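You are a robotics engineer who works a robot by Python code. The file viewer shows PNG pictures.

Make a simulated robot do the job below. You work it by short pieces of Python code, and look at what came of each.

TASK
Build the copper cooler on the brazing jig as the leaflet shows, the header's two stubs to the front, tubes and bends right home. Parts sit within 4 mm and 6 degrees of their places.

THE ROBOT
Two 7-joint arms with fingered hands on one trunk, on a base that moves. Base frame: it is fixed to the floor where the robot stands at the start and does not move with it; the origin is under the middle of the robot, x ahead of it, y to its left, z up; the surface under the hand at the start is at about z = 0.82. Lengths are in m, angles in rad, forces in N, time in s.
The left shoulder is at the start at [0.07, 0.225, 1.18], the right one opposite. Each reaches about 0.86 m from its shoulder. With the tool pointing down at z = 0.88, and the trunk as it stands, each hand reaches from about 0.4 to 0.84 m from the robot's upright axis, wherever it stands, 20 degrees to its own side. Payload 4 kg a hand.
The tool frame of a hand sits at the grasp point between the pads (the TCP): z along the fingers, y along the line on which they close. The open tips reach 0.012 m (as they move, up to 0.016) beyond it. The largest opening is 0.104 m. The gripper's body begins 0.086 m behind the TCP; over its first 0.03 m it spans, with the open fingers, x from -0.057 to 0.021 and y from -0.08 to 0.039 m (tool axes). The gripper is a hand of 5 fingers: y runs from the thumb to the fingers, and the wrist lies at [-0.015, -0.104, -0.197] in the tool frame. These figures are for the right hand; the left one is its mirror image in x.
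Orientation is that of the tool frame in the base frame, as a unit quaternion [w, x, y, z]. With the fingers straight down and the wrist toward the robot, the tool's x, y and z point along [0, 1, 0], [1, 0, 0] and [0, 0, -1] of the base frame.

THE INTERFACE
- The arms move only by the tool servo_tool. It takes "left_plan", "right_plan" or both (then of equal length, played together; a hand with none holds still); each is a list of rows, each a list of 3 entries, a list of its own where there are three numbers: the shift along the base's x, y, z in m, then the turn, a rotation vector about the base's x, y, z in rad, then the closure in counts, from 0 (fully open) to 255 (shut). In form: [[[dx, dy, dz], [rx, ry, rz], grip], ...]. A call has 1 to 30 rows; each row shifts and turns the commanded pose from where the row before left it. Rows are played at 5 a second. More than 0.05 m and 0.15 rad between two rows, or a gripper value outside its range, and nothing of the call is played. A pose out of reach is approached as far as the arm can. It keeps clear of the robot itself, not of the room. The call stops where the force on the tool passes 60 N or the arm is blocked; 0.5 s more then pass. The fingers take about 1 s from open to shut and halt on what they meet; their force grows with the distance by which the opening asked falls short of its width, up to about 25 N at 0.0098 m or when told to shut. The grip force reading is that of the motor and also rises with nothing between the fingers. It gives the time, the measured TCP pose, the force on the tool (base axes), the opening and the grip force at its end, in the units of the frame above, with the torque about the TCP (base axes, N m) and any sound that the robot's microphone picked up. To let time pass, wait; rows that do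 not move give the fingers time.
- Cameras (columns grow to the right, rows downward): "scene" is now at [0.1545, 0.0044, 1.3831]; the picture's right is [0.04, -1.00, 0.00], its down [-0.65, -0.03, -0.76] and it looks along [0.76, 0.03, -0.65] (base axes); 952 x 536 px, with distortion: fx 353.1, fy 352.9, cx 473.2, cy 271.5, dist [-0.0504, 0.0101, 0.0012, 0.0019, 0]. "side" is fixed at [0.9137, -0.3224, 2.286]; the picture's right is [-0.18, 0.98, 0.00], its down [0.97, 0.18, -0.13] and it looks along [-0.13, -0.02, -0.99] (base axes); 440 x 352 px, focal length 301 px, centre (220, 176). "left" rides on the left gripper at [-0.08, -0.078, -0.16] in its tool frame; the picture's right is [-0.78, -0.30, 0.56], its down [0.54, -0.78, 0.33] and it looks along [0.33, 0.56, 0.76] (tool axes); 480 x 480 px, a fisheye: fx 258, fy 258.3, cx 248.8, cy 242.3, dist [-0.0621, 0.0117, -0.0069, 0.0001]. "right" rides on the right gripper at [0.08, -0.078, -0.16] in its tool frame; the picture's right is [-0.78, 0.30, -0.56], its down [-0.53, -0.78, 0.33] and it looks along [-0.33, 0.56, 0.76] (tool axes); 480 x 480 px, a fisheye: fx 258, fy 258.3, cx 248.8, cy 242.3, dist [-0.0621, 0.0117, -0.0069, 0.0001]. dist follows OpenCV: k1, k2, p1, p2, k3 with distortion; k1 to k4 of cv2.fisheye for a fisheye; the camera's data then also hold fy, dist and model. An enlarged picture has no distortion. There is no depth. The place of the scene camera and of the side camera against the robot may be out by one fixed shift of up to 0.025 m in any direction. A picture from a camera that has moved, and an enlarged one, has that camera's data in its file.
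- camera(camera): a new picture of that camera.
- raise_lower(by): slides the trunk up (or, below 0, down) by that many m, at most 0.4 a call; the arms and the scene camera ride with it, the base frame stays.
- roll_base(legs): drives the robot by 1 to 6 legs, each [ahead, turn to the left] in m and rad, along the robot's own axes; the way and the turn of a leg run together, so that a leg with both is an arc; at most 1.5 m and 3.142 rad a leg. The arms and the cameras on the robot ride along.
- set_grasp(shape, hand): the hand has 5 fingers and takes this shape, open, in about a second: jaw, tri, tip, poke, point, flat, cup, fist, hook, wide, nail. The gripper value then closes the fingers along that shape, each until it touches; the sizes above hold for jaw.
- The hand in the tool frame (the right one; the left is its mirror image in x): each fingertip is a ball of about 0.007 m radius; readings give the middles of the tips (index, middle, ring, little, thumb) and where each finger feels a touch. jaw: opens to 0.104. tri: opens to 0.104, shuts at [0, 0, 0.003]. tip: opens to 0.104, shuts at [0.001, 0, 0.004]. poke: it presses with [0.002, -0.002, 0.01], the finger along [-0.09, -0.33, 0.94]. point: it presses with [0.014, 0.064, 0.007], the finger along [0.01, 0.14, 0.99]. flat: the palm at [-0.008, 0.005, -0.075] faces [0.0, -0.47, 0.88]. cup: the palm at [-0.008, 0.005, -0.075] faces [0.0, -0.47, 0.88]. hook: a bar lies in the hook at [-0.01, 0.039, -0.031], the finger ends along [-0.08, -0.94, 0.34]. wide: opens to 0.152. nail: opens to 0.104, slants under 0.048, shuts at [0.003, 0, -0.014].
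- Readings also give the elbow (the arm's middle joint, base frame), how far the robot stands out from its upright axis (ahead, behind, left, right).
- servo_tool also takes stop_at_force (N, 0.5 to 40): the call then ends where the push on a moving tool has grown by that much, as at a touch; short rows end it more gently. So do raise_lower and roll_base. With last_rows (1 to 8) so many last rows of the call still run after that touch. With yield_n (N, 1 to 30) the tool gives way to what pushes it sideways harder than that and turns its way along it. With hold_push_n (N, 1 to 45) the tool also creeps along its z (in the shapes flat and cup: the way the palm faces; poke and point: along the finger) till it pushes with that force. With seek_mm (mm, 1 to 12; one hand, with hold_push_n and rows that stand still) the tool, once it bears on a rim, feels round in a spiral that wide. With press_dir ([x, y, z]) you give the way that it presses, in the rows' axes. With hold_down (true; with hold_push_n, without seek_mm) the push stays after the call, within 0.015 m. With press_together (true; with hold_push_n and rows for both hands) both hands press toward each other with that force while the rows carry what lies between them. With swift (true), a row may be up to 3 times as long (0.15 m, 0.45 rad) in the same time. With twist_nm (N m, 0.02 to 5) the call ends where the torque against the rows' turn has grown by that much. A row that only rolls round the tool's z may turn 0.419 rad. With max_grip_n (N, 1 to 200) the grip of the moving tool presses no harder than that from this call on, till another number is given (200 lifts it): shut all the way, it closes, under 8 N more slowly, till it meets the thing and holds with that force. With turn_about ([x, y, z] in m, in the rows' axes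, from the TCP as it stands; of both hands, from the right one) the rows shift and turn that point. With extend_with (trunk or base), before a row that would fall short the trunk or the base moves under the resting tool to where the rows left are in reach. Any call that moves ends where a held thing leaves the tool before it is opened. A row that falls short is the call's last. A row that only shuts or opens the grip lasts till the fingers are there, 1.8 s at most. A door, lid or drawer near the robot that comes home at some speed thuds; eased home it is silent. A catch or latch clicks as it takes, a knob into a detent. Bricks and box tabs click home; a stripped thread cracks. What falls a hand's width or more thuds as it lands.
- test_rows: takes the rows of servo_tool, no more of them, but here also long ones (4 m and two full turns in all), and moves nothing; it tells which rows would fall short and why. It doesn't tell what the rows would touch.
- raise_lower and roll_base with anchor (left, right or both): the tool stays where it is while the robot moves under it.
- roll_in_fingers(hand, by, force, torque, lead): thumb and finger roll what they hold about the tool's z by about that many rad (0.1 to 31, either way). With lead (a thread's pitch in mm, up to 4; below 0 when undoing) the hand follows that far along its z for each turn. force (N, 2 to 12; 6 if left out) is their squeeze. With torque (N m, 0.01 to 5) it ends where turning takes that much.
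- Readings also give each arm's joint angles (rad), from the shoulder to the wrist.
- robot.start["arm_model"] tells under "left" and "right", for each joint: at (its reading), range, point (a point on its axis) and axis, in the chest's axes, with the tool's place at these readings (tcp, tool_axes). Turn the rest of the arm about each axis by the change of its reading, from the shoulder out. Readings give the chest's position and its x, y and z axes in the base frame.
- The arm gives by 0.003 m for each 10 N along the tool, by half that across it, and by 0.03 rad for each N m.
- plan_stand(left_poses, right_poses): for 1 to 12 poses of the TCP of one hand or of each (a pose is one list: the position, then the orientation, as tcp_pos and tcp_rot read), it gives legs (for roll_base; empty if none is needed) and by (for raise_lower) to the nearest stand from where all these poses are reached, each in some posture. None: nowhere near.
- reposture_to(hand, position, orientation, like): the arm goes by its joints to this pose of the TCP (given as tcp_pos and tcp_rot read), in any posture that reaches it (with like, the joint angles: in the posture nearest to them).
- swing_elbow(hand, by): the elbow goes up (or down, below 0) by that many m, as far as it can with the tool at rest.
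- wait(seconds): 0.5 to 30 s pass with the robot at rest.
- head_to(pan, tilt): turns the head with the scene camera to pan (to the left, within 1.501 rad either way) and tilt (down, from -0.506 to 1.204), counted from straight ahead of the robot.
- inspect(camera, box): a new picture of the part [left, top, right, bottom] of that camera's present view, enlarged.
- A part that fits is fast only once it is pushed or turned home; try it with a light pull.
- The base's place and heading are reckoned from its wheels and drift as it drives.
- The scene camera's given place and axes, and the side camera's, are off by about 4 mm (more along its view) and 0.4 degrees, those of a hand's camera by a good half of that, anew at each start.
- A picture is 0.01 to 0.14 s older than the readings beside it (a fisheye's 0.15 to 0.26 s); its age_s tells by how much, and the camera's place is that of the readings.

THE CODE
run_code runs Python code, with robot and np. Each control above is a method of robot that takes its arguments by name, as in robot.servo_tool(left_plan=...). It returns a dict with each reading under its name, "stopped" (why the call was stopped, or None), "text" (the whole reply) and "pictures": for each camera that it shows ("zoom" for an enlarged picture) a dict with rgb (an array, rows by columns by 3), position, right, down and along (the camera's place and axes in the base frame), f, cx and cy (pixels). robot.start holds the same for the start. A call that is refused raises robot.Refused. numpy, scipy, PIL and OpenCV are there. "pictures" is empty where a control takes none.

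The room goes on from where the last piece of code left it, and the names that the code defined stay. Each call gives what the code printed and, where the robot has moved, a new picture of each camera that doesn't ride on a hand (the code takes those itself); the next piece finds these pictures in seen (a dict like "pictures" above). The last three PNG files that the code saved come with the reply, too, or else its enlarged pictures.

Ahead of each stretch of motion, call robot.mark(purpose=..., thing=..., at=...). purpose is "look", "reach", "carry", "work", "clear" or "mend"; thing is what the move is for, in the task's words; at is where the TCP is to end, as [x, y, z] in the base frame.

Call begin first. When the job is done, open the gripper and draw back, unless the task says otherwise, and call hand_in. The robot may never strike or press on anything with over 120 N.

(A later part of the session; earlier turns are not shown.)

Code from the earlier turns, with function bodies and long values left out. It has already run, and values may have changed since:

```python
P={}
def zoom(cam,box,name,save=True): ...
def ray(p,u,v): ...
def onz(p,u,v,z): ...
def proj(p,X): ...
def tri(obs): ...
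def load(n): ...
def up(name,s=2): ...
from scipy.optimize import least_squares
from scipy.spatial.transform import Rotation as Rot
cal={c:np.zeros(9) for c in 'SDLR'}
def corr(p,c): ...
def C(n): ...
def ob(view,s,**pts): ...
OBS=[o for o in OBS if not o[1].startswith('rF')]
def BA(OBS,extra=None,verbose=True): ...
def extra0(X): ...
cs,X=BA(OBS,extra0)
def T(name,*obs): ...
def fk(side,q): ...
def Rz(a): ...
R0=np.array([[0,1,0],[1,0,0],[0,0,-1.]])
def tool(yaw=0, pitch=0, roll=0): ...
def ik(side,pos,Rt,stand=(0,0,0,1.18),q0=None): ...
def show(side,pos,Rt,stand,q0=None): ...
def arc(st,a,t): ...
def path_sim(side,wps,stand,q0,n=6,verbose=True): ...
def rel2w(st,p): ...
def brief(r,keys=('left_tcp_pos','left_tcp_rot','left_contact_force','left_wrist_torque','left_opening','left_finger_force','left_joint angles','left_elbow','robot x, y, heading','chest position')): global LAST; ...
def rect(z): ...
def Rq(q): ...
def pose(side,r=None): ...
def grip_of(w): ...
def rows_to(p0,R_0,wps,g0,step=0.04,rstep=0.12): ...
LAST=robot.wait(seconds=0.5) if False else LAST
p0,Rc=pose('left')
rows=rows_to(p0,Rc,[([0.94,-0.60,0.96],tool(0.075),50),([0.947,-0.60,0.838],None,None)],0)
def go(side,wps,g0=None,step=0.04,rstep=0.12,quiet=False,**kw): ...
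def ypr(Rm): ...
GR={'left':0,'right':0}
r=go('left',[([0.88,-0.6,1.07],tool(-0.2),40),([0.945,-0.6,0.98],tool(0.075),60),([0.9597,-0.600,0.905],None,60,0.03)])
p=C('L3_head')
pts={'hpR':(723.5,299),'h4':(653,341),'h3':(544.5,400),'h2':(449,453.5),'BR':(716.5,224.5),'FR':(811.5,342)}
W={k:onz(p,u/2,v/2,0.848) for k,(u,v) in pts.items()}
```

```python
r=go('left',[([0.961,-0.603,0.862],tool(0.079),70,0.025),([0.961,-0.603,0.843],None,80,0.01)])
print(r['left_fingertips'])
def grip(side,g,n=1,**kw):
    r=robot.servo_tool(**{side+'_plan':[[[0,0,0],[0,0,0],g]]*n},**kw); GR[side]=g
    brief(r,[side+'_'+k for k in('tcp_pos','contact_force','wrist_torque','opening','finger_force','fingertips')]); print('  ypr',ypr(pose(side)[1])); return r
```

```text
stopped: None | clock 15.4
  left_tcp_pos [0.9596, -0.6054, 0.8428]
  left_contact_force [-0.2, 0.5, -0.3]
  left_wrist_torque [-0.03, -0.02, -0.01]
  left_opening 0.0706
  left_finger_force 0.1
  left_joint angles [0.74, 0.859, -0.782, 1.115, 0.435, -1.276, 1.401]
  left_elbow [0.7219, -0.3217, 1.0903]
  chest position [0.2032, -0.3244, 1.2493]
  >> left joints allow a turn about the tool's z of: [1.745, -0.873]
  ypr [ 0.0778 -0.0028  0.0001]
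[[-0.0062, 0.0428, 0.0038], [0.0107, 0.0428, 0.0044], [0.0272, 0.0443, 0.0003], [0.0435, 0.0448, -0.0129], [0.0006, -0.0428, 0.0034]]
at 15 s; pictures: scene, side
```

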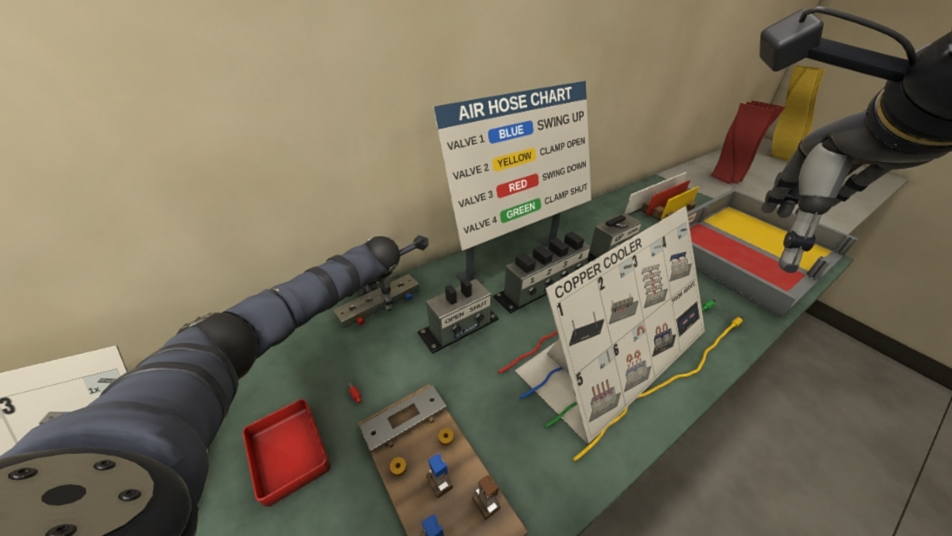

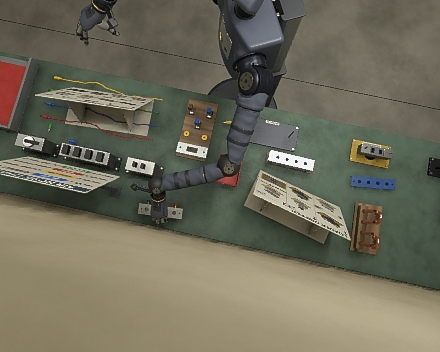

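```python
r=grip('left',255)
print(r['text'])
p=zoom('left',[150,130,420,400],'L4_head',False);up('L4_head')
zoom('scene',[320,250,440,340],'S4_head')
```

```text
stopped: None | clock 17.3
  left_tcp_pos [0.9592, -0.6055, 0.8427]
  left_contact_force [-1.3, 0.6, -0.5]
  left_wrist_torque [0.0, 0.0, -0.07]
  left_opening 0.0446
  left_finger_force 25.1
  left_fingertips [[-0.005, 0.0324, 0.0034], [0.0114, 0.033, 0.003], [0.0274, 0.0333, 0.0001], [0.0424, 0.0303, -0.0114], [-0.0001, -0.0262, 0.0038]]
  >> left_mean force: [0.09, 0.2, -0.02]
  >> left_touch: [[-0.0055, 0.0285, 0.004], [0.0102, 0.0276, 0.0031], [0.0276, 0.0287, 0.0], -, [-0.0009, -0.0224, 0.0019]]
  >> right_mean force: [0.07, 0.05, -0.1]
  >> left joints allow a turn about the tool's z of: [1.745, -0.873]
  ypr [ 0.0778 -0.      0.    ]
clock: 17.3
left_tcp_pos: [0.9592, -0.6055, 0.8427]
left_tcp_rot: [0.0, 0.679, 0.734, 0.0]
left_contact_force: [-1.3, 0.6, -0.5]
left_mean force: [0.09, 0.2, -0.02]
left_wrist_torque: [0.0, 0.0, -0.07]
left_opening: 0.0446
left_finger_force: 25.1
left_shape: jaw
left_fingertips: [[-0.005, 0.0324, 0.0034], [0.0114, 0.033, 0.003], [0.0274, 0.0333, 0.0001], [0.0424, 0.0303, -0.0114], [-0.0001, -0.0262, 0.0038]]
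left_touch: [[-0.0055, 0.0285, 0.004], [0.0102, 0.0276, 0.0031], [0.0276, 0.0287, 0.0], -, [-0.0009, -0.0224, 0.0019]]
left_joint angles: [0.74, 0.859, -0.782, 1.117, 0.435, -1.276, 1.401]
left_elbow: [0.724, -0.3193, 1.0905]
right_tcp_pos: [0.377, -0.8741, 1.253]
right_tcp_rot: [-0.001, 0.973, 0.232, 0.0]
right_contact_force: [0.1, -0.4, -0.5]
right_mean force: [0.07, 0.05, -0.1]
right_wrist_torque: [0.01, -0.02, 0.03]
right_opening: 0.1038
right_finger_force: 0.0
right_shape: jaw
right_fingertips: [[0.0066, 0.0581, 0.003], [-0.0113, 0.0589, 0.004], [-0.028, 0.0593, -0.0001], [-0.0425, 0.0568, -0.0188], [-0.0001, -0.0588, 0.0018]]
right_joint angles: [1.721, 0.483, -1.133, 1.677, -1.993, 1.789, -2.091]
right_elbow: [0.043, -0.8172, 1.302]
left joints allow a turn about the tool's z of: [1.745, -0.873]
trunk travel left (down, up): [-0.744, 0.196]
robot x, y, heading: [0.2048, -0.3296, -1.102]
stands out: [0.645, 0.27, 0.619, 0.438]
chest position: [0.2031, -0.3244, 1.2493]
chest axes: [[0.4522, -0.8919, -0.0001], [0.8919, 0.4522, -0.0001], [0.0001, -0.0001, 1.0]]
head pan, tilt: [0.499, 0.702]
at 17 s; pictures: scene, side, L4_head.png, S4_head.png
```

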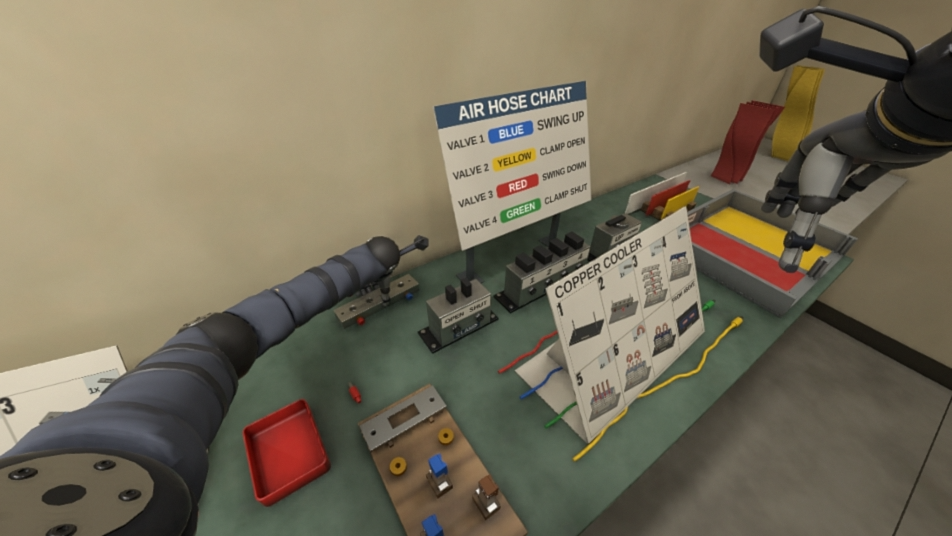

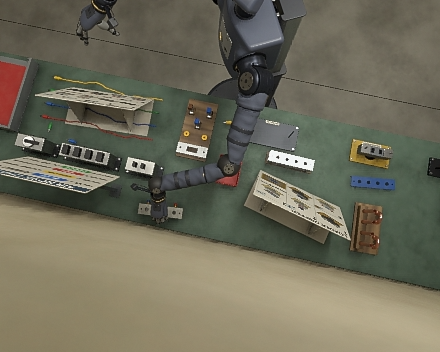

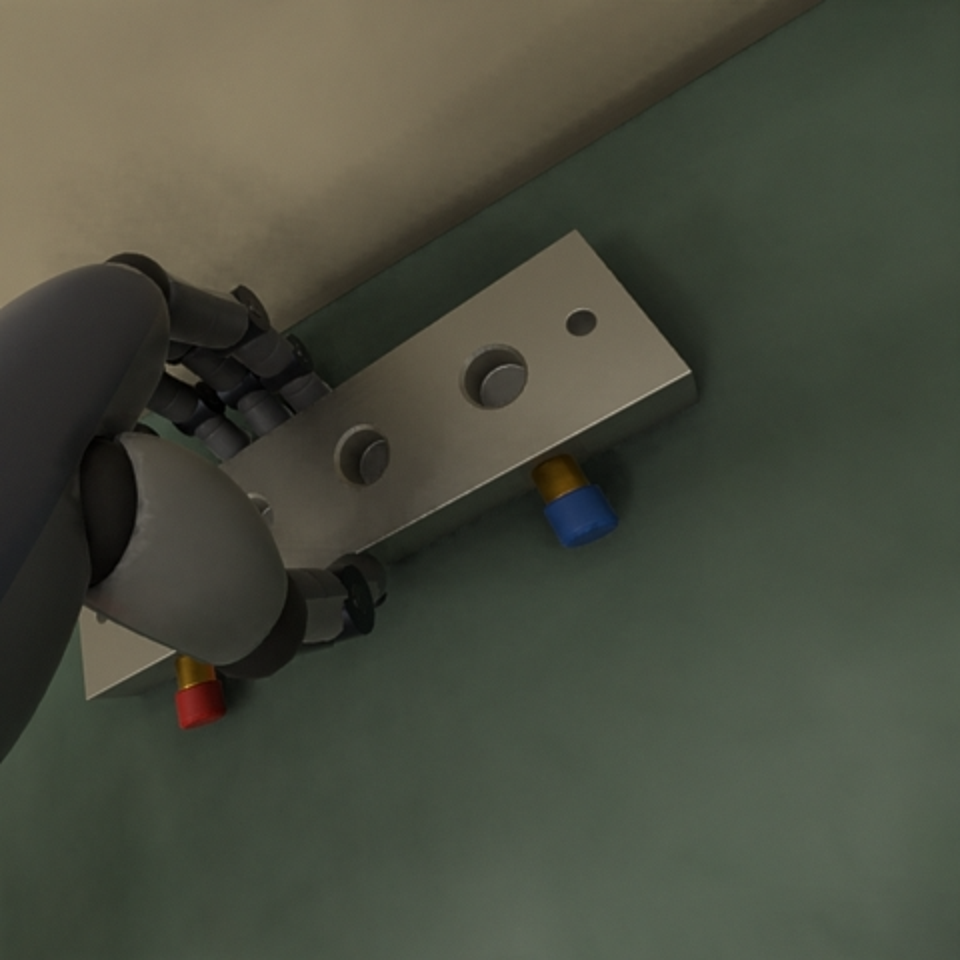

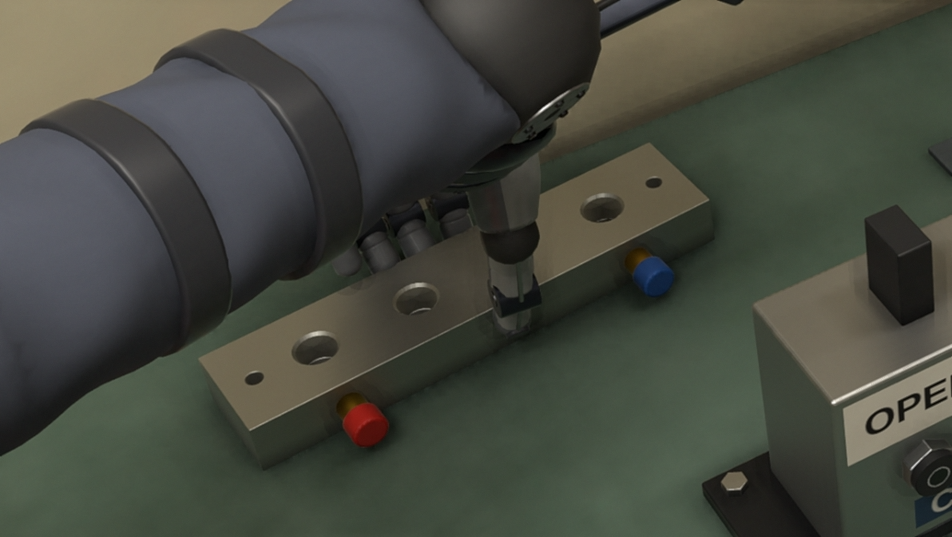

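```python
robot.mark(purpose='carry',thing='header',at=[0.48,-0.163,0.855])
r=go('left',[([0.9592,-0.6055,0.87],None,255,0.014),([0.95,-0.60,0.95],None,255,0.03),([0.86,-0.58,1.04],tool(-0.25),255),([0.68,-0.57,1.08],tool(-0.95),255)])
print(r['left_fingertips'],r.get('left_touch'))
p=zoom('left',[150,130,420,400],'L5_head',False);up('L5_head')
```

```text
stopped: None | clock 20.8
  left_tcp_pos [0.6808, -0.5697, 1.0792]
  left_contact_force [0.1, 0.0, -6.5]
  left_wrist_torque [-0.04, 0.02, 0.01]
  left_opening 0.042
  left_finger_force 24.9
  left_joint angles [0.754, 1.36, -0.569, 2.381, 1.035, -1.503, 1.044]
  left_elbow [0.7472, -0.1947, 1.2011]
  chest position [0.2013, -0.3247, 1.2471]
  >> left_touch: [[-0.0055, 0.0282, 0.0038], [0.0116, 0.0266, 0.004], [0.0273, 0.0263, 0.0005], -, [0.0003, -0.0235, 0.0023]]
  >> left joints allow a turn about the tool's z of: [4.014, -1.92]
  ypr [-0.9488  0.0012  0.0038]
[[-0.005, 0.0324, 0.0034], [0.011, 0.0321, 0.0039], [0.0277, 0.0325, -0.0002], [0.0428, 0.0296, -0.0119], [-0.0001, -0.0262, 0.0038]] [[-0.0055, 0.0282, 0.0038], [0.0116, 0.0266, 0.004], [0.0273, 0.0263, 0.0005], None, [0.0003, -0.0235, 0.0023]]
at 21 s; pictures: scene, side, L5_head.png
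```

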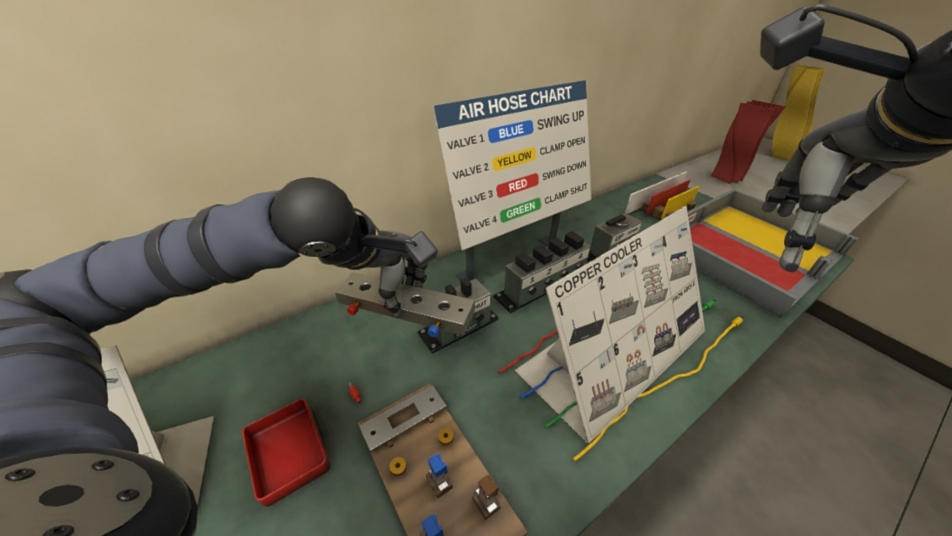

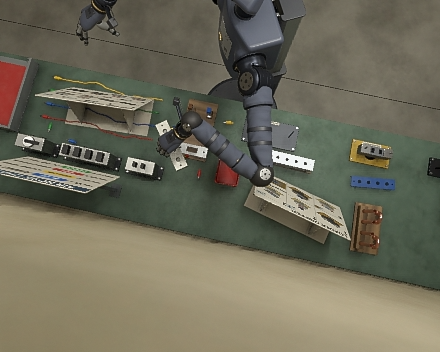

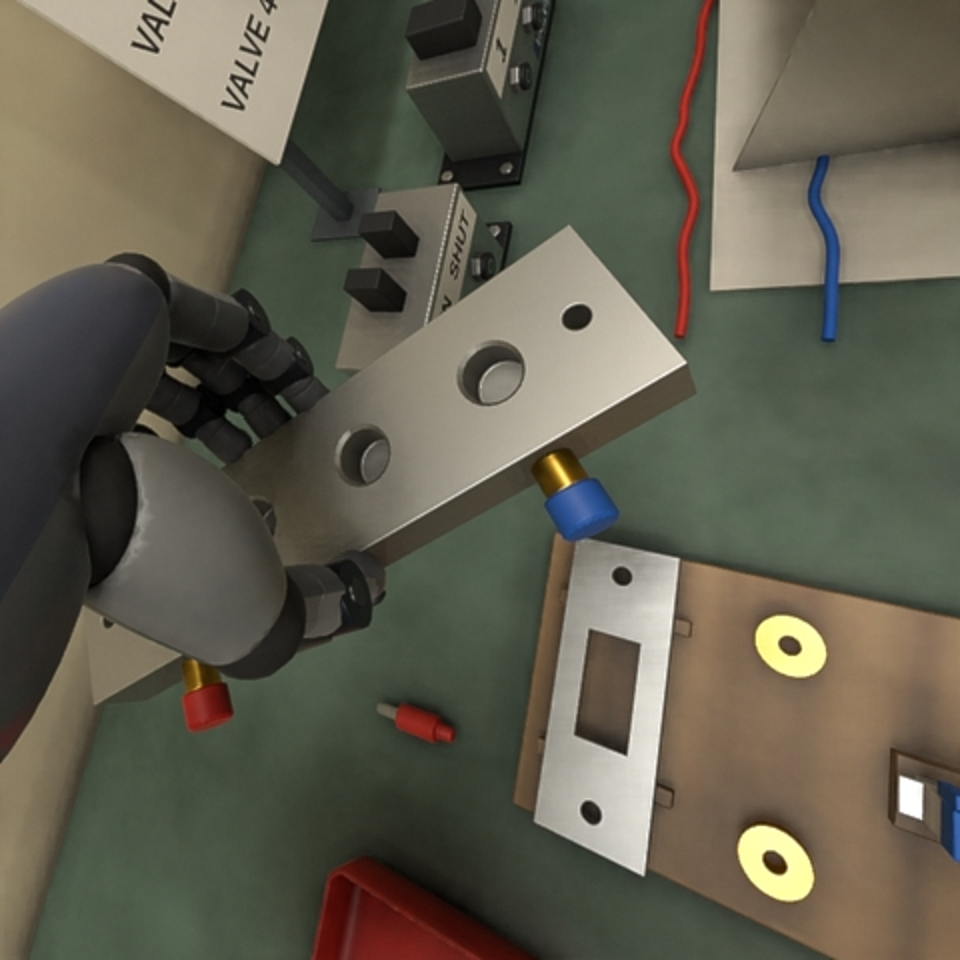

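```python
r=robot.roll_base(legs=[[-0.295,0.0],[-0.06,1.05]]); brief(r)
r=robot.head_to(pan=-0.1,tilt=0.9); brief(r,('left_tcp_pos','left_touch','left_opening'))
zoom('scene',[380,200,680,370],'S6_jig')
```

```text
stopped: None | clock 25.6
  left_tcp_pos [0.4736, 0.2589, 1.0802]
  left_tcp_rot [-0.002, 0.674, 0.739, 0.001]
  left_contact_force [0.1, 0.4, -5.7]
  left_wrist_torque [-0.05, 0.02, -0.01]
  left_opening 0.0418
  left_finger_force 25.2
  left_joint angles [0.752, 1.36, -0.569, 2.379, 1.037, -1.501, 1.044]
  left_elbow [0.1877, 0.5054, 1.2004]
  robot x, y, heading [0.0205, -0.0267, -0.06]
  chest position [0.0204, -0.0284, 1.2479]
  >> left_touch: [[-0.0063, 0.0278, 0.004], [0.0113, 0.0279, 0.0044], [0.0276, 0.0275, 0.0008], -, [0.0005, -0.0222, 0.0026]]
stopped: None | clock 27.0
  left_tcp_pos [0.4734, 0.2593, 1.0801]
  left_touch [[-0.007, 0.0279, 0.0041], [0.0108, 0.0267, 0.0033], [0.0277, 0.0272, -0.0005], None, [-0.0001, -0.022, 0.0028]]
  left_opening 0.0418
  >> left_touch: [[-0.007, 0.0279, 0.0041], [0.0108, 0.0267, 0.0033], [0.0277, 0.0272, -0.0005], -, [-0.0001, -0.022, 0.0028]]
at 27 s; pictures: scene, side, S6_jig.png
```

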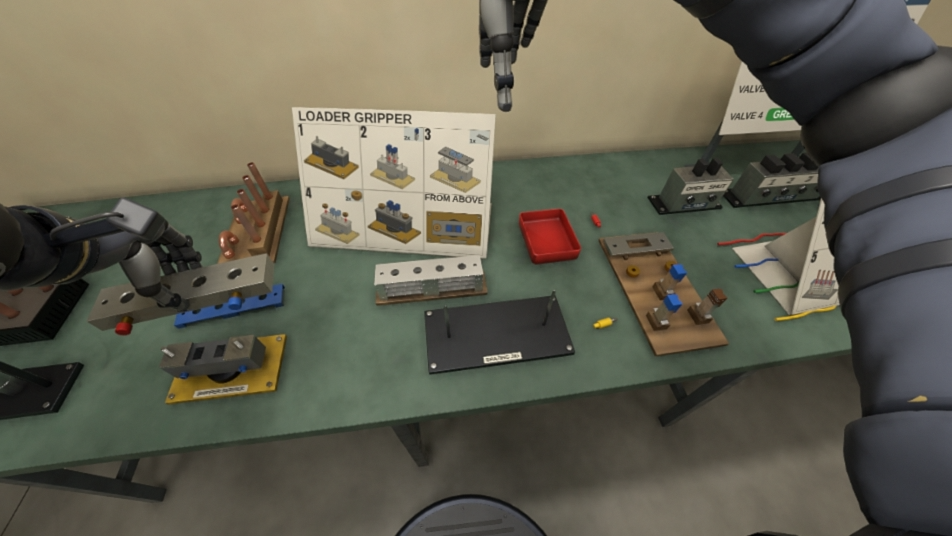

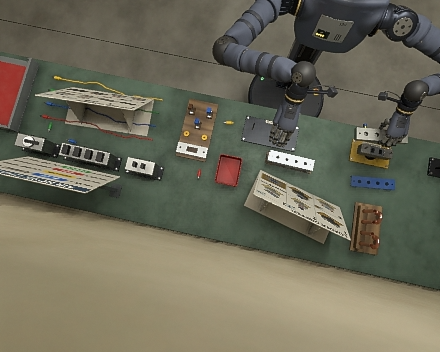

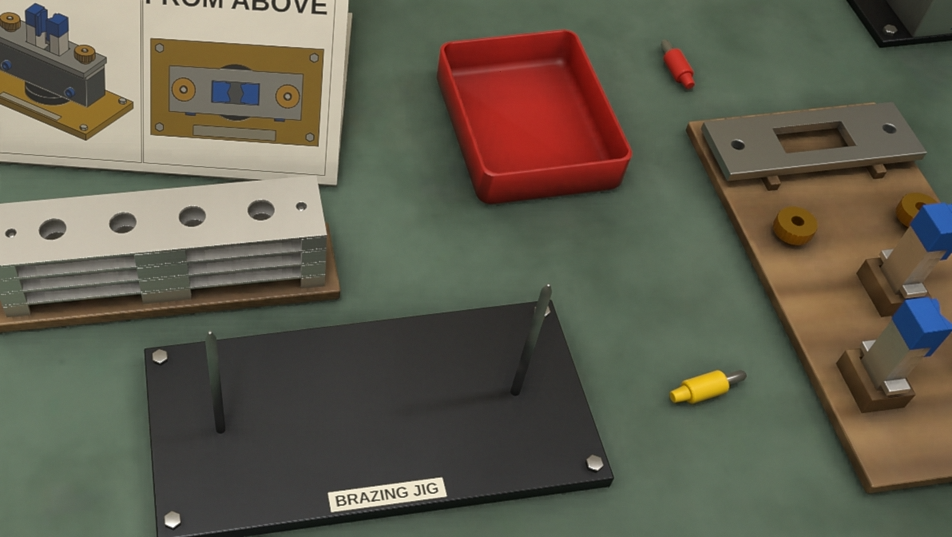

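```python
P['S6']=seen['scene']
zoom('scene',[415,282,585,378],'S6_jig2')
zoom('right',[80,240,240,400],'R6_jig',False);up('R6_jig')
r=robot.camera(camera='left');P['L6']=r['pictures']['left']
print(proj(C('L6'),[X['tipL'],X['tipR'],X['bFL'],X['bBR'],X['fpL']]))
zoom('left',[395,130,480,260],'L6_jig',False);up('L6_jig')
```

```text
[[509.0486 183.1779]
 [547.4309 144.6949]
 [495.7713 253.1388]
 [528.0555 151.9387]
 [410.7672 167.8962]]
at 27 s; pictures: S6_jig2.png, R6_jig.png, L6_jig.png
```

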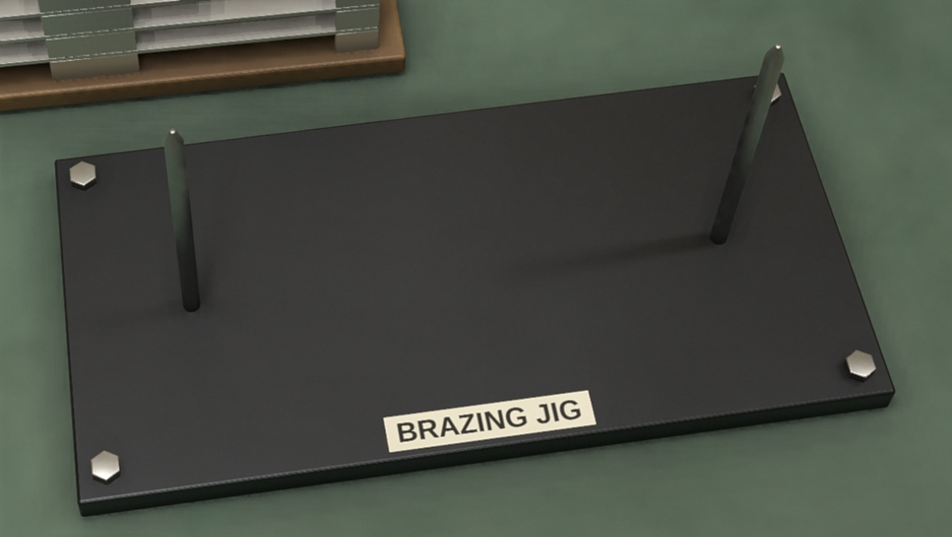

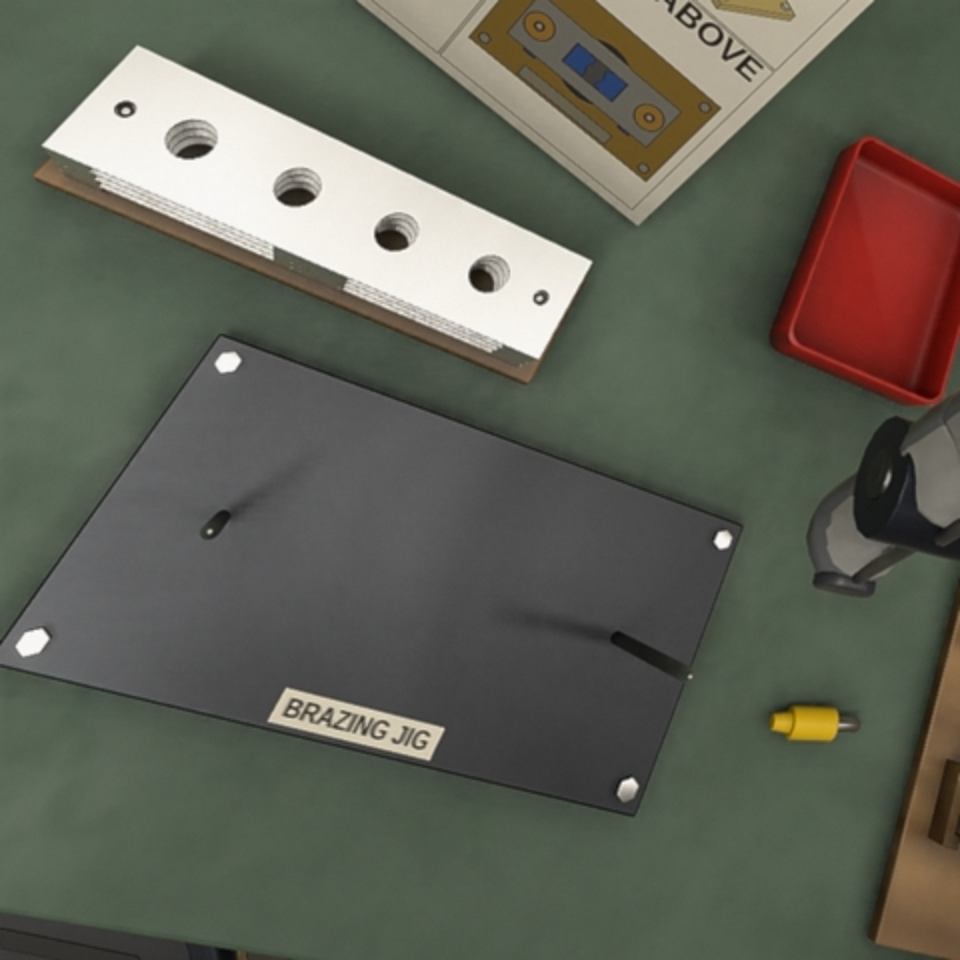

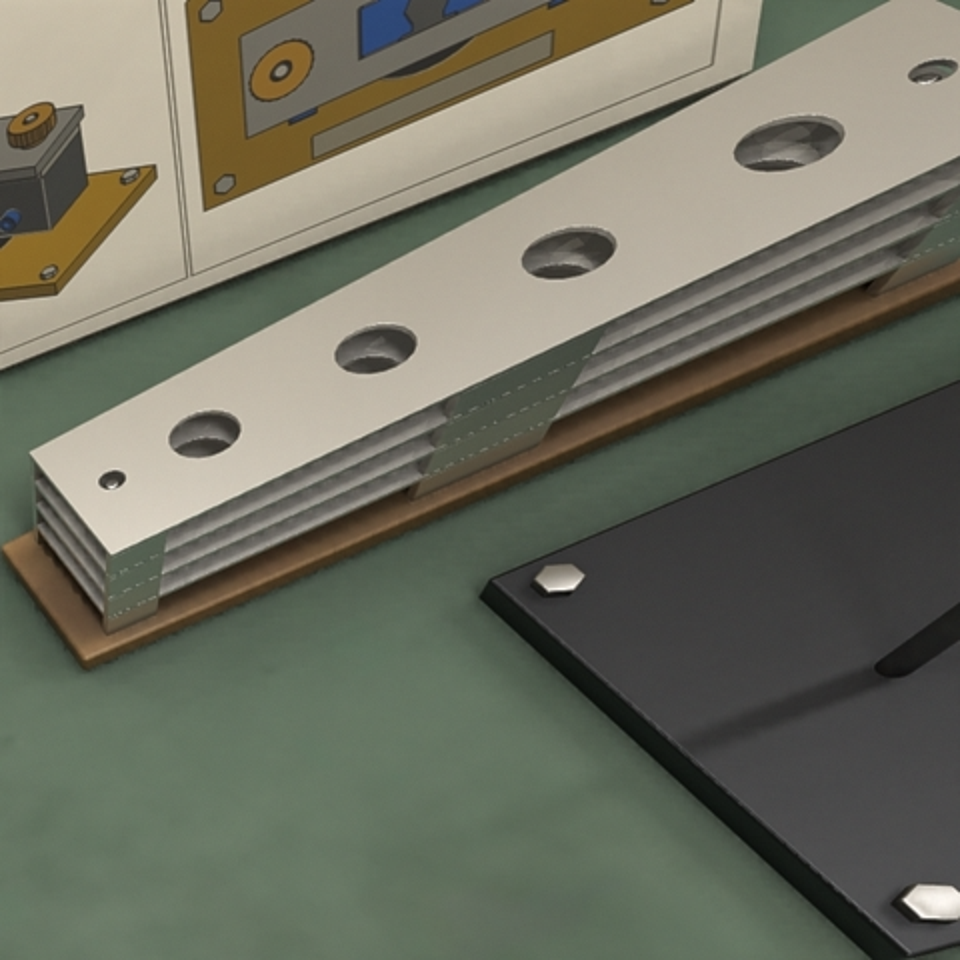

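```python
import re
from scipy.sparse import lil_matrix
def shot(v): return re.match(r'[SDLR]\d*',v).group(0)
def epoch(v):
    if v[0]=='D': return 0
    n=int(shot(v)[1:]); return 0 if n<2 else 1 if n<6 else (2 if n<EP3 else 3)
EP3=1000
DR={0:np.zeros(3),1:np.zeros(3),2:np.zeros(3),3:np.zeros(3)}   # true = Rz(a)@reck + (x,y)
def to_true(Xr,d): return np.atleast_2d(Xr)@Rz(d[2]).T+np.array([d[0],d[1],0])
def to_reck(Xt,d): return (np.atleast_2d(Xt)-np.array([d[0],d[1],0]))@Rz(d[2])
ob('S2_head',1,hpL=(218,351),hpR=(681,128),h1=(289.5,317),h2=(405.5,261),h3=(516,207.5),h4=(621.5,157),hFR=(745,148),hBR=(677,82))
ob('L2_head',2,hpR=(214,472.5),hFR=(274,430),hBR=(161,444))
ob('L3_head',2,hpR=(723.5,299),h4=(653,341),h3=(544.5,400),h2=(449,453.5),hBR=(716.5,224.5),hFR=(811.5,342))
ob('S6_jig2',1,tipL=(173,130),tipR=(778.5,46),baseL=(191.5,304),baseR=(718.5,237),bBL=(82.5,173),bFL=(105,464.5),bFR=(861,363))
ob('S6_jig',1,fpL=(11,233),fpR=(301.5,206),f1=(52.5,229),f2=(122.5,222.5),f3=(192,216),f4=(261,210))
ob('R6_jig',2,fpL=(125,109),fpR=(541,297.5),f1=(191,139),f2=(297.5,186.5),f3=(396,231.5),f4=(489,273.5),fBL=(137,45),fFL=(42,146),fBR=(592,262),fFR=(541,360),bBL=(228,362),bFL=(32,642),bBR=(722.5,539.5),bFR=(627,789),tipL=(210,531),tipR=(690,676),baseR=(617,638))
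ob('L6_jig',2,fpL=(112,480),f1=(204.5,434),f2=(375.5,349),f3=(569,252.5),f4=(789.5,143),fpR=(933,71.5),fBL=(31,453),fFL=(112,554),bBL=(560,577),bFL=(933,900))
NOISE={}
def BA(OBS,extra=None,verbose=True):
    names=sorted({o[1] for o in OBS}); views=sorted({o[0] for o in OBS}); shots=sorted({shot(v) for v in views if v[0]!='D'})
    X0=[]
    for n in names:
        if n in X: X0.append(X[n])
        else:
            oo=[o for o in OBS if o[1]==n]; Y=tri([(C(v),u,w) for v,k,u,w in oo])[0]; X0.append(to_true(Y,DR[epoch(oo[0][0])])[0])
    x0=np.concatenate([np.concatenate([cal[c] for c in 'SDLR']),DR[1],DR[2],DR[3],np.concatenate([NOISE.get(s,np.zeros(6)) for s in shots]),np.ravel(X0)])
    sig={'S':[.005]*3+[.003,.003,.005]+[.015]*3,'D':[.005]*3+[.003,.003,.005]+[.015]*3,'L':[.003]*3+[.0015,.0015,.0025]+[1e-5]*3,'R':[.003]*3+[.0015,.0015,.0025]+[1e-5]*3}
    byv={v:[o for o in OBS if o[0]==v] for v in views}; uv={v:np.array([o[2:] for o in byv[v]]) for v in views}
    n0=45+6*len(shots)
    def res(x,det=False):
        cs={c:x[9*i:9*i+9] for i,c in enumerate('SDLR')}; dr={0:np.zeros(3),1:x[36:39],2:x[39:42],3:x[42:45]}
        nz=dict(zip(shots,x[45:n0].reshape(-1,6)))
        Xs=dict(zip(names,x[n0:].reshape(-1,3))); r=[];D={}
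        for v in views:
            c=cs[v[0]].copy()
            if v[0]!='D': c[:6]+=nz[shot(v)]
            e=proj(corr(P[v],c),to_reck([Xs[o[1]] for o in byv[v]],dr[epoch(v)]))-uv[v]
            r.append(e.ravel()/0.6)
            if det: D[v]=(np.sqrt((e**2).mean()),byv[v][np.argmax(np.abs(e).max(1))][1],np.abs(e).max())
        for c in 'SDLR': r.append(cs[c]/np.array(sig[c]))
        r.append(x[36:45]/0.05); r.append((x[45:n0].reshape(-1,6)/np.array([.0007]*3+[.0003]*3)).ravel())
        if extra: r.append(np.array(extra(Xs)))
        return (cs,dr,nz,Xs,D) if det else np.concatenate(r)
    s=least_squares(res,x0,x_scale=0.001,loss='soft_l1',f_scale=2.0,max_nfev=25)
    cs,dr,nz,Xs,D=res(s.x,True)
    cal.update(cs);DR.update(dr);NOISE.update(nz);X.update(Xs)
    if verbose:
        for c in cs: print(c,cs[c])
        print(dr); print(' | '.join('%s %.2f %s %.1f'%((v,)+D[v]) for v in D))
import time;t=time.time()
BA(OBS,extra0); print(time.time()-t)
def now(k,e=2): return to_reck(X[k],DR[e])[0]
for k in ('tipL','tipR','baseL','baseR','fpL','fpR','upL','upR','hpL','hpR'): print(k,X[k],now(k))
print([np.linalg.norm((X[a+'L']-X[a+'R'])[:2]) for a in ('fp','up','hp','tip')],np.linalg.norm(X['f1']-X['f4'])/3)
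print(NOISE)
```

```text
S [ 0.0039  0.0021  0.0015  0.0007  0.0019 -0.0065  0.008  -0.0109 -0.0072]
D [-0.0012 -0.0023  0.0004 -0.0002  0.0005  0.0005  0.0058 -0.0069 -0.0074]
L [-0.0028  0.0017 -0.0054 -0.0021  0.0001  0.0034  0.      0.      0.    ]
R [ 0.0057 -0.0011  0.0033  0.0005  0.0006 -0.0016 -0.     -0.      0.    ]
{0: array([0., 0., 0.]), 1: array([-0.0018, -0.0032, -0.0128]), 2: array([ 0.0028, -0.0015, -0.0076]), 3: array([-0.,  0.,  0.])}
D_head 0.24 hpL 0.4 | D_jig 0.15 tipR 0.3 | D_rack 0.24 t2 0.7 | L0_blue 0.13 upR 0.2 | L0_fins 0.39 baseL 1.3 | L0_rack2 0.15 t1 0.3 | L2_head 0.18 hpR 0.3 | L3_head 0.33 hpR 0.7 | L6_jig 0.31 fBL 0.8 | R0_fins 0.26 fBL 0.7 | R0_jig2 0.25 baseR 0.5 | R0_rack 0.24 t2 0.7 | R6_jig 0.30 fFR 1.3 | S0_jig 0.36 baseR 1.0 | S0_left 0.32 t2 1.0 | S0_right 0.37 hpR 1.1 | S1_head 0.28 hpR 0.6 | S1_jig 0.43 baseR 1.2 | S2_head 0.23 hpR 0.5 | S6_jig 0.12 f4 0.2 | S6_jig2 0.28 tipL 0.8
24.43519425392151
tipL [ 0.484  -0.0704  0.9418] [ 0.4817 -0.0652  0.9418]
tipR [ 0.478  -0.2534  0.9487] [ 0.4771 -0.2482  0.9487]
baseL [ 0.4839 -0.0703  0.8354] [ 0.4816 -0.0651  0.8354]
baseR [ 0.478  -0.2533  0.8353] [ 0.4771 -0.2481  0.8353]
fpL [0.6126 0.042  0.8902] [0.6094 0.0481 0.8902]
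fpR [ 0.6025 -0.1409  0.8903] [ 0.6007 -0.1348  0.8903]
upL [0.6247 0.4552 0.8365] [0.6184 0.4614 0.8365]
upR [0.6418 0.2729 0.8365] [0.6368 0.2792 0.8365]
hpL [ 0.9461 -0.5222  0.8474] [ 0.9473 -0.5135  0.8474]
hpR [ 0.9572 -0.7051  0.8474] [ 0.9597 -0.6963  0.8474]
[np.float64(0.1831392818388023), np.float64(0.18312042654373664), np.float64(0.18315211368213546), np.float64(0.18306065670111632)] 0.0438292936134281
{'L0': array([-0.0003,  0.    , -0.0008,  0.0002, -0.0001,  0.0002]), 'L2': array([ 0.    ,  0.0001, -0.    ,  0.    , -0.    ,  0.    ]), 'L3': array([ 0.    , -0.0003,  0.0002, -0.0002,  0.    ,  0.    ]), 'L6': array([ 0.0001,  0.0003,  0.0004, -0.0001,  0.    , -0.0002]), 'R0': array([-0.0001, -0.0005,  0.0002, -0.0001,  0.0001, -0.0003]), 'R6': array([ 0.0003,  0.0005, -0.    ,  0.0001, -0.    ,  0.0002]), 'S0': array([ 0.0002, -0.0002, -0.    ,  0.0001, -0.    , -0.0001]), 'S1': array([-0.0003, -0.0001, -0.0003, -0.0001,  0.    , -0.0001]), 'S2': array([ 0.0003,  0.0009,  0.0005,  0.0001, -0.0001,  0.0001]), 'S6': array([-0.0002, -0.0004, -0.0001, -0.0001,  0.0001,  0.0001])}
at 27 s; pictures: none, as the robot has not moved
```

```python
zoom('left',[150,130,420,400],'L6_head',False);up('L6_head')
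zoom('scene',[80,235,290,345],'S6_head')
```

```text
at 27 s; pictures: L6_head.png, S6_head.png
```

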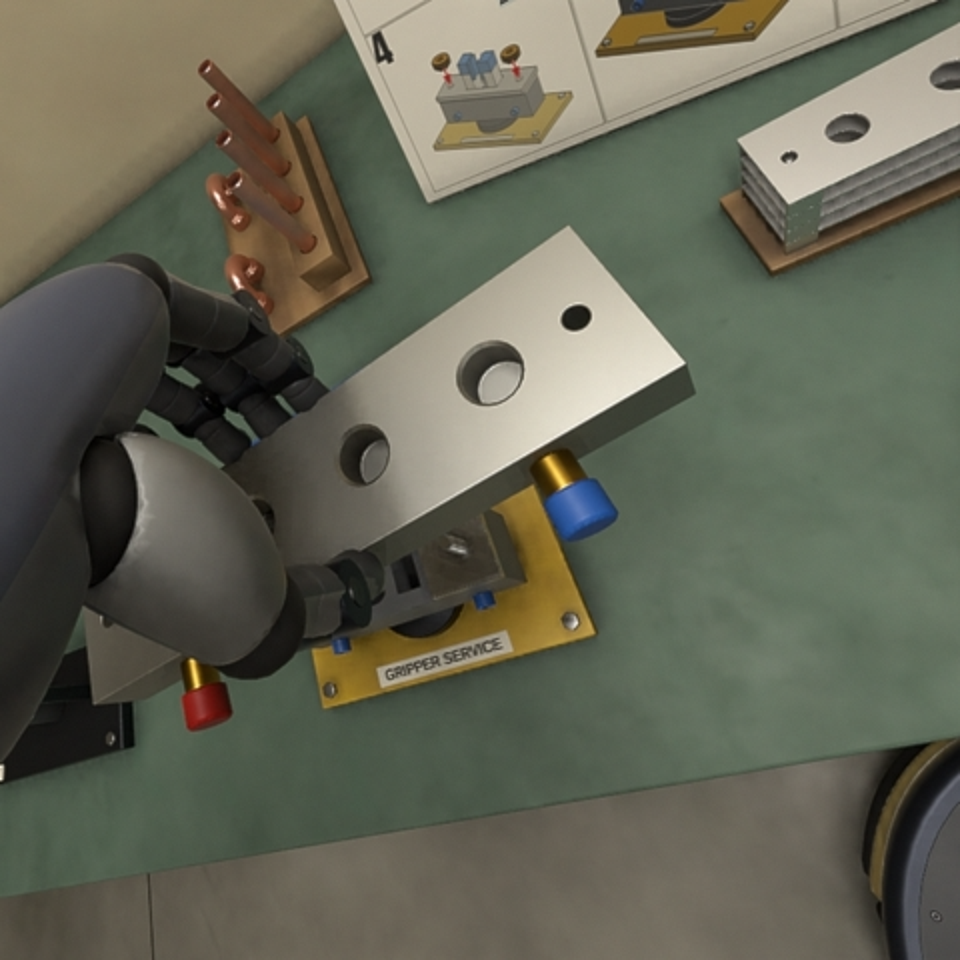

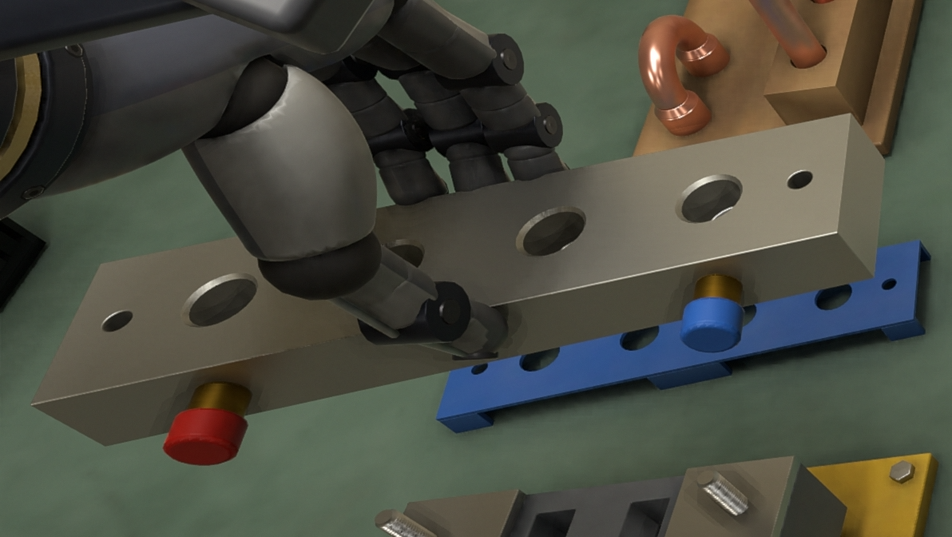

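```python
SP=0.09156; HP=0.04383; HL=0.1044; HW=0.0246
def model(H):
    m={'pL':(0,SP,0),'pR':(0,-SP,0),'FL':(-HW,HL,0),'FR':(-HW,-HL,0),'BL':(HW,HL,0),'BR':(HW,-HL,0)}
    for i in range(4): m['h%d'%(i+1)]=(0,(1.5-i)*HP,0)
    for k in ('FL','FR','BL','BR','pL','pR'): m[k+'b']=(m[k][0],m[k][1],-H)
    return {k:np.array(v) for k,v in m.items()}
def fitpart(obs,m,p0,prior=None,verbose=True):
    """obs: {view:(scale,{key:(u,v)})}; returns centre of top face and rotation (reckoned frame)"""
    def res(x):
        Rm=Rot.from_rotvec(x[3:]).as_matrix(); r=[]
        for v,(s,pts) in obs.items():
            e=proj(C(v),[x[:3]+Rm@m[k] for k in pts])-np.array(list(pts.values()))/s
            r.append(e.ravel())
        if prior is not None: r.append(prior(x))
        return np.concatenate(r)
    s=least_squares(res,np.r_[p0,0,0,0],x_scale=0.001)
    Rm=Rot.from_rotvec(s.x[3:]).as_matrix()
    if verbose: print('centre',s.x[:3],'rotvec',s.x[3:],'rms %.2f max %.2f'%(np.sqrt((s.fun**2).mean()),np.abs(s.fun).max()))
    return s.x[:3],Rm
def inhand(c,Rm,side='left'):
    p,Rt=pose(side); return Rt.T@(c-p),Rt.T@Rm
mh=model(0.024)
oL={'L6_head':(2,dict(pR=(576.5,317),h4=(490,373),h3=(362.5,455.5),BR=(569,226.5),FR=(686,363),FRb=(695,393),FL=(94.5,703)))}
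oS={'S6_head':(1,dict(pL=(117.5,321),pR=(800,180),h1=(220,299),h3=(551,231.5),h4=(709,198.5),BL=(102,263),FL=(31,405),BR=(850,114),FR=(838,233),FRb=(873,277),FLb=(104,445)))}
p,Rt=pose('left'); print(p,ypr(Rt))
for o in (oL,oS,{**oL,**oS}):
    c,Rm=fitpart(o,mh,p); t,Rr=inhand(c,Rm); print('   in hand',t,Rot.from_matrix(R0@Rr).as_rotvec())
```

```text
[0.4734 0.2593 1.0801] [0.0891 0.0001 0.0028]
centre [0.4748 0.2651 1.0799] rotvec [-0.0091 -0.0058  0.115 ] rms 0.24 max 0.54
   in hand [0.0056 0.0019 0.0003] [-0.0122 -0.0052  0.0259]
centre [0.4765 0.2659 1.0797] rotvec [-0.0075  0.005   0.1136] rms 0.94 max 2.05
   in hand [0.0063 0.0037 0.0004] [-0.0101  0.0055  0.0245]
centre [0.4754 0.2649 1.0808] rotvec [-0.0111  0.0024  0.1094] rms 0.99 max 2.32
   in hand [ 0.0054  0.0025 -0.0007] [-0.0138  0.0031  0.0203]
at 27 s; pictures: none, as the robot has not moved
```

```python
o4={'L4_head':(2,dict(pR=(581.5,321.5),h4=(493,376),h3=(362,455),BR=(575.5,229.5),FR=(691.5,371),FL=(87.5,698)))}
c,Rm=fitpart(o4,mh,[0.96,-0.6,0.84])
print(C('L4_head')['position'],P['L4_head']['f'],P['L6_head']['f'])
o3={'L3_head':(2,dict(pR=(723.5,299),h4=(653,341),h3=(544.5,400),h2=(449,453.5),BR=(716.5,224.5),FR=(811.5,342)))}
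c,Rm=fitpart(o3,mh,[0.96,-0.6,0.84])
o4s={'S4_head':(1,dict(pL=(254.5,378),pR=(653.5,182),h1=(316,347),h2=(416.5,298),h4=(602,207),BL=(198,359),FL=(251,433),BR=(648,143),FR=(709,199)))}
c,Rm=fitpart(o4s,mh,[0.96,-0.6,0.84])
c,Rm=fitpart({**o4s,**o4},mh,[0.96,-0.6,0.84])
print(X['hBR'],X['hFR'],X['hpR'],np.linalg.norm(X['hBR']-X['hFR']))
```

```text
centre [ 0.9614 -0.5989  0.8458] rotvec [ 0.     -0.0043  0.0819] rms 0.20 max 0.47
[ 0.8915 -0.6895  1.0018] 311.2 311.2
centre [ 0.9608 -0.5985  0.8467] rotvec [ 0.0009 -0.0158  0.0802] rms 0.27 max 0.61
centre [ 0.9591 -0.5968  0.8484] rotvec [ 0.0086 -0.0137  0.0976] rms 0.75 max 1.93
centre [ 0.9619 -0.5978  0.8455] rotvec [-0.0043 -0.0126  0.0815] rms 1.41 max 3.24
[ 0.983  -0.7164  0.847 ] [ 0.9337 -0.7193  0.847 ] [ 0.9572 -0.7051  0.8474] 0.04937514702570853
at 27 s; pictures: none, as the robot has not moved
```

```python
def camtool(v,p,Rt):
    q=P[v]; return Rt.T@(q['position']-p), Rt.T@np.stack([q['right'],q['down'],q['along']],1)
print(camtool('L0',np.array(robot.start['left_tcp_pos']),Rq(robot.start['left_tcp_rot'])))
print(camtool('L4_head',np.array([0.9592,-0.6055,0.8427]),Rq([0,0.679,0.734,0])))
print(camtool('L6_head',*pose('left')))
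print(camtool('L5_head',np.array([0.6808,-0.5697,1.0792]),tool(-0.9488,0.0012,0.0038)))
r=robot.camera(camera='left'); print(r.keys(), r['pictures']['left']['position'],P['L6_head']['position'],P['L6']['position'])
```

```text
(array([-0.0804, -0.0787, -0.1598]), array([[-0.7761,  0.5371,  0.3302],
       [-0.2983, -0.7743,  0.558 ],
       [ 0.5554,  0.3347,  0.7613]]))
(array([-0.0813, -0.0765, -0.1606]), array([[-0.7755,  0.5347,  0.3354],
       [-0.296 , -0.7774,  0.5549],
       [ 0.5575,  0.3311,  0.7612]]))
(array([-0.0822, -0.0772, -0.1588]), array([[-0.7769,  0.5331,  0.335 ],
       [-0.2951, -0.7783,  0.5542],
       [ 0.5562,  0.3316,  0.7621]]))
(array([-0.082 , -0.0775, -0.1606]), array([[-0.7763,  0.5342,  0.3345],
       [-0.2961, -0.7777,  0.5546],
       [ 0.5564,  0.3315,  0.7619]]))
dict_keys(['stopped', 'text', 'taken', 'pictures']) [0.4038 0.1701 1.2387] [0.4038 0.1701 1.2387] [0.4038 0.1701 1.2387]
at 27 s; pictures: none, as the robot has not moved
```

```python
tgt=[0.4769,-0.1622,0.984]; Rt=tool(-0.049,0.0,0.011)
wps=[([0.476,-0.08,1.015],Rt,255),(tgt,Rt,255,0.022)]
print(robot.test_rows(left_plan=rows_to(*pose('left'),wps+[([0.4769,-0.1622,0.86],None,255)],255))['text'])
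robot.mark(purpose='carry',thing='header',at=[0.477,-0.162,0.86])
r=go('left',wps)
zoom('left',[150,130,420,400],'L7_head',False);up('L7_head')
zoom('right',[80,240,260,420],'R7_head',False);up('R7_head')
zoom('scene',[390,230,620,380],'S7_head')
```

```text
every row is in reach
left fingertips at the last pose, as now bent (base frame): [[0.508, -0.171, 0.856], [0.509, -0.154, 0.856], [0.51, -0.138, 0.86], [0.508, -0.122, 0.873], [0.45, -0.162, 0.857]]
stopped: None | clock 30.0
  left_tcp_pos [0.477, -0.1633, 0.9826]
  left_contact_force [0.2, 0.6, -5.5]
  left_wrist_torque [-0.02, -0.02, 0.01]
  left_opening 0.0414
  left_finger_force 25.5
  left_joint angles [1.302, 0.03, -1.527, 1.77, 0.67, -1.754, 1.648]
  left_elbow [0.4188, 0.1606, 1.1634]
  chest position [0.0191, -0.0296, 1.2461]
  >> left_touch: [[-0.0063, 0.0279, 0.0041], [0.0105, 0.0287, 0.0044], [0.0278, 0.0271, 0.0004], -, [-0.0001, -0.0219, 0.0024]]
  >> left joints allow a turn about the tool's z of: [3.491, -1.396]
  ypr [-0.0467 -0.0018  0.0155]
at 30 s; pictures: scene, side, L7_head.png, R7_head.png, S7_head.png
```

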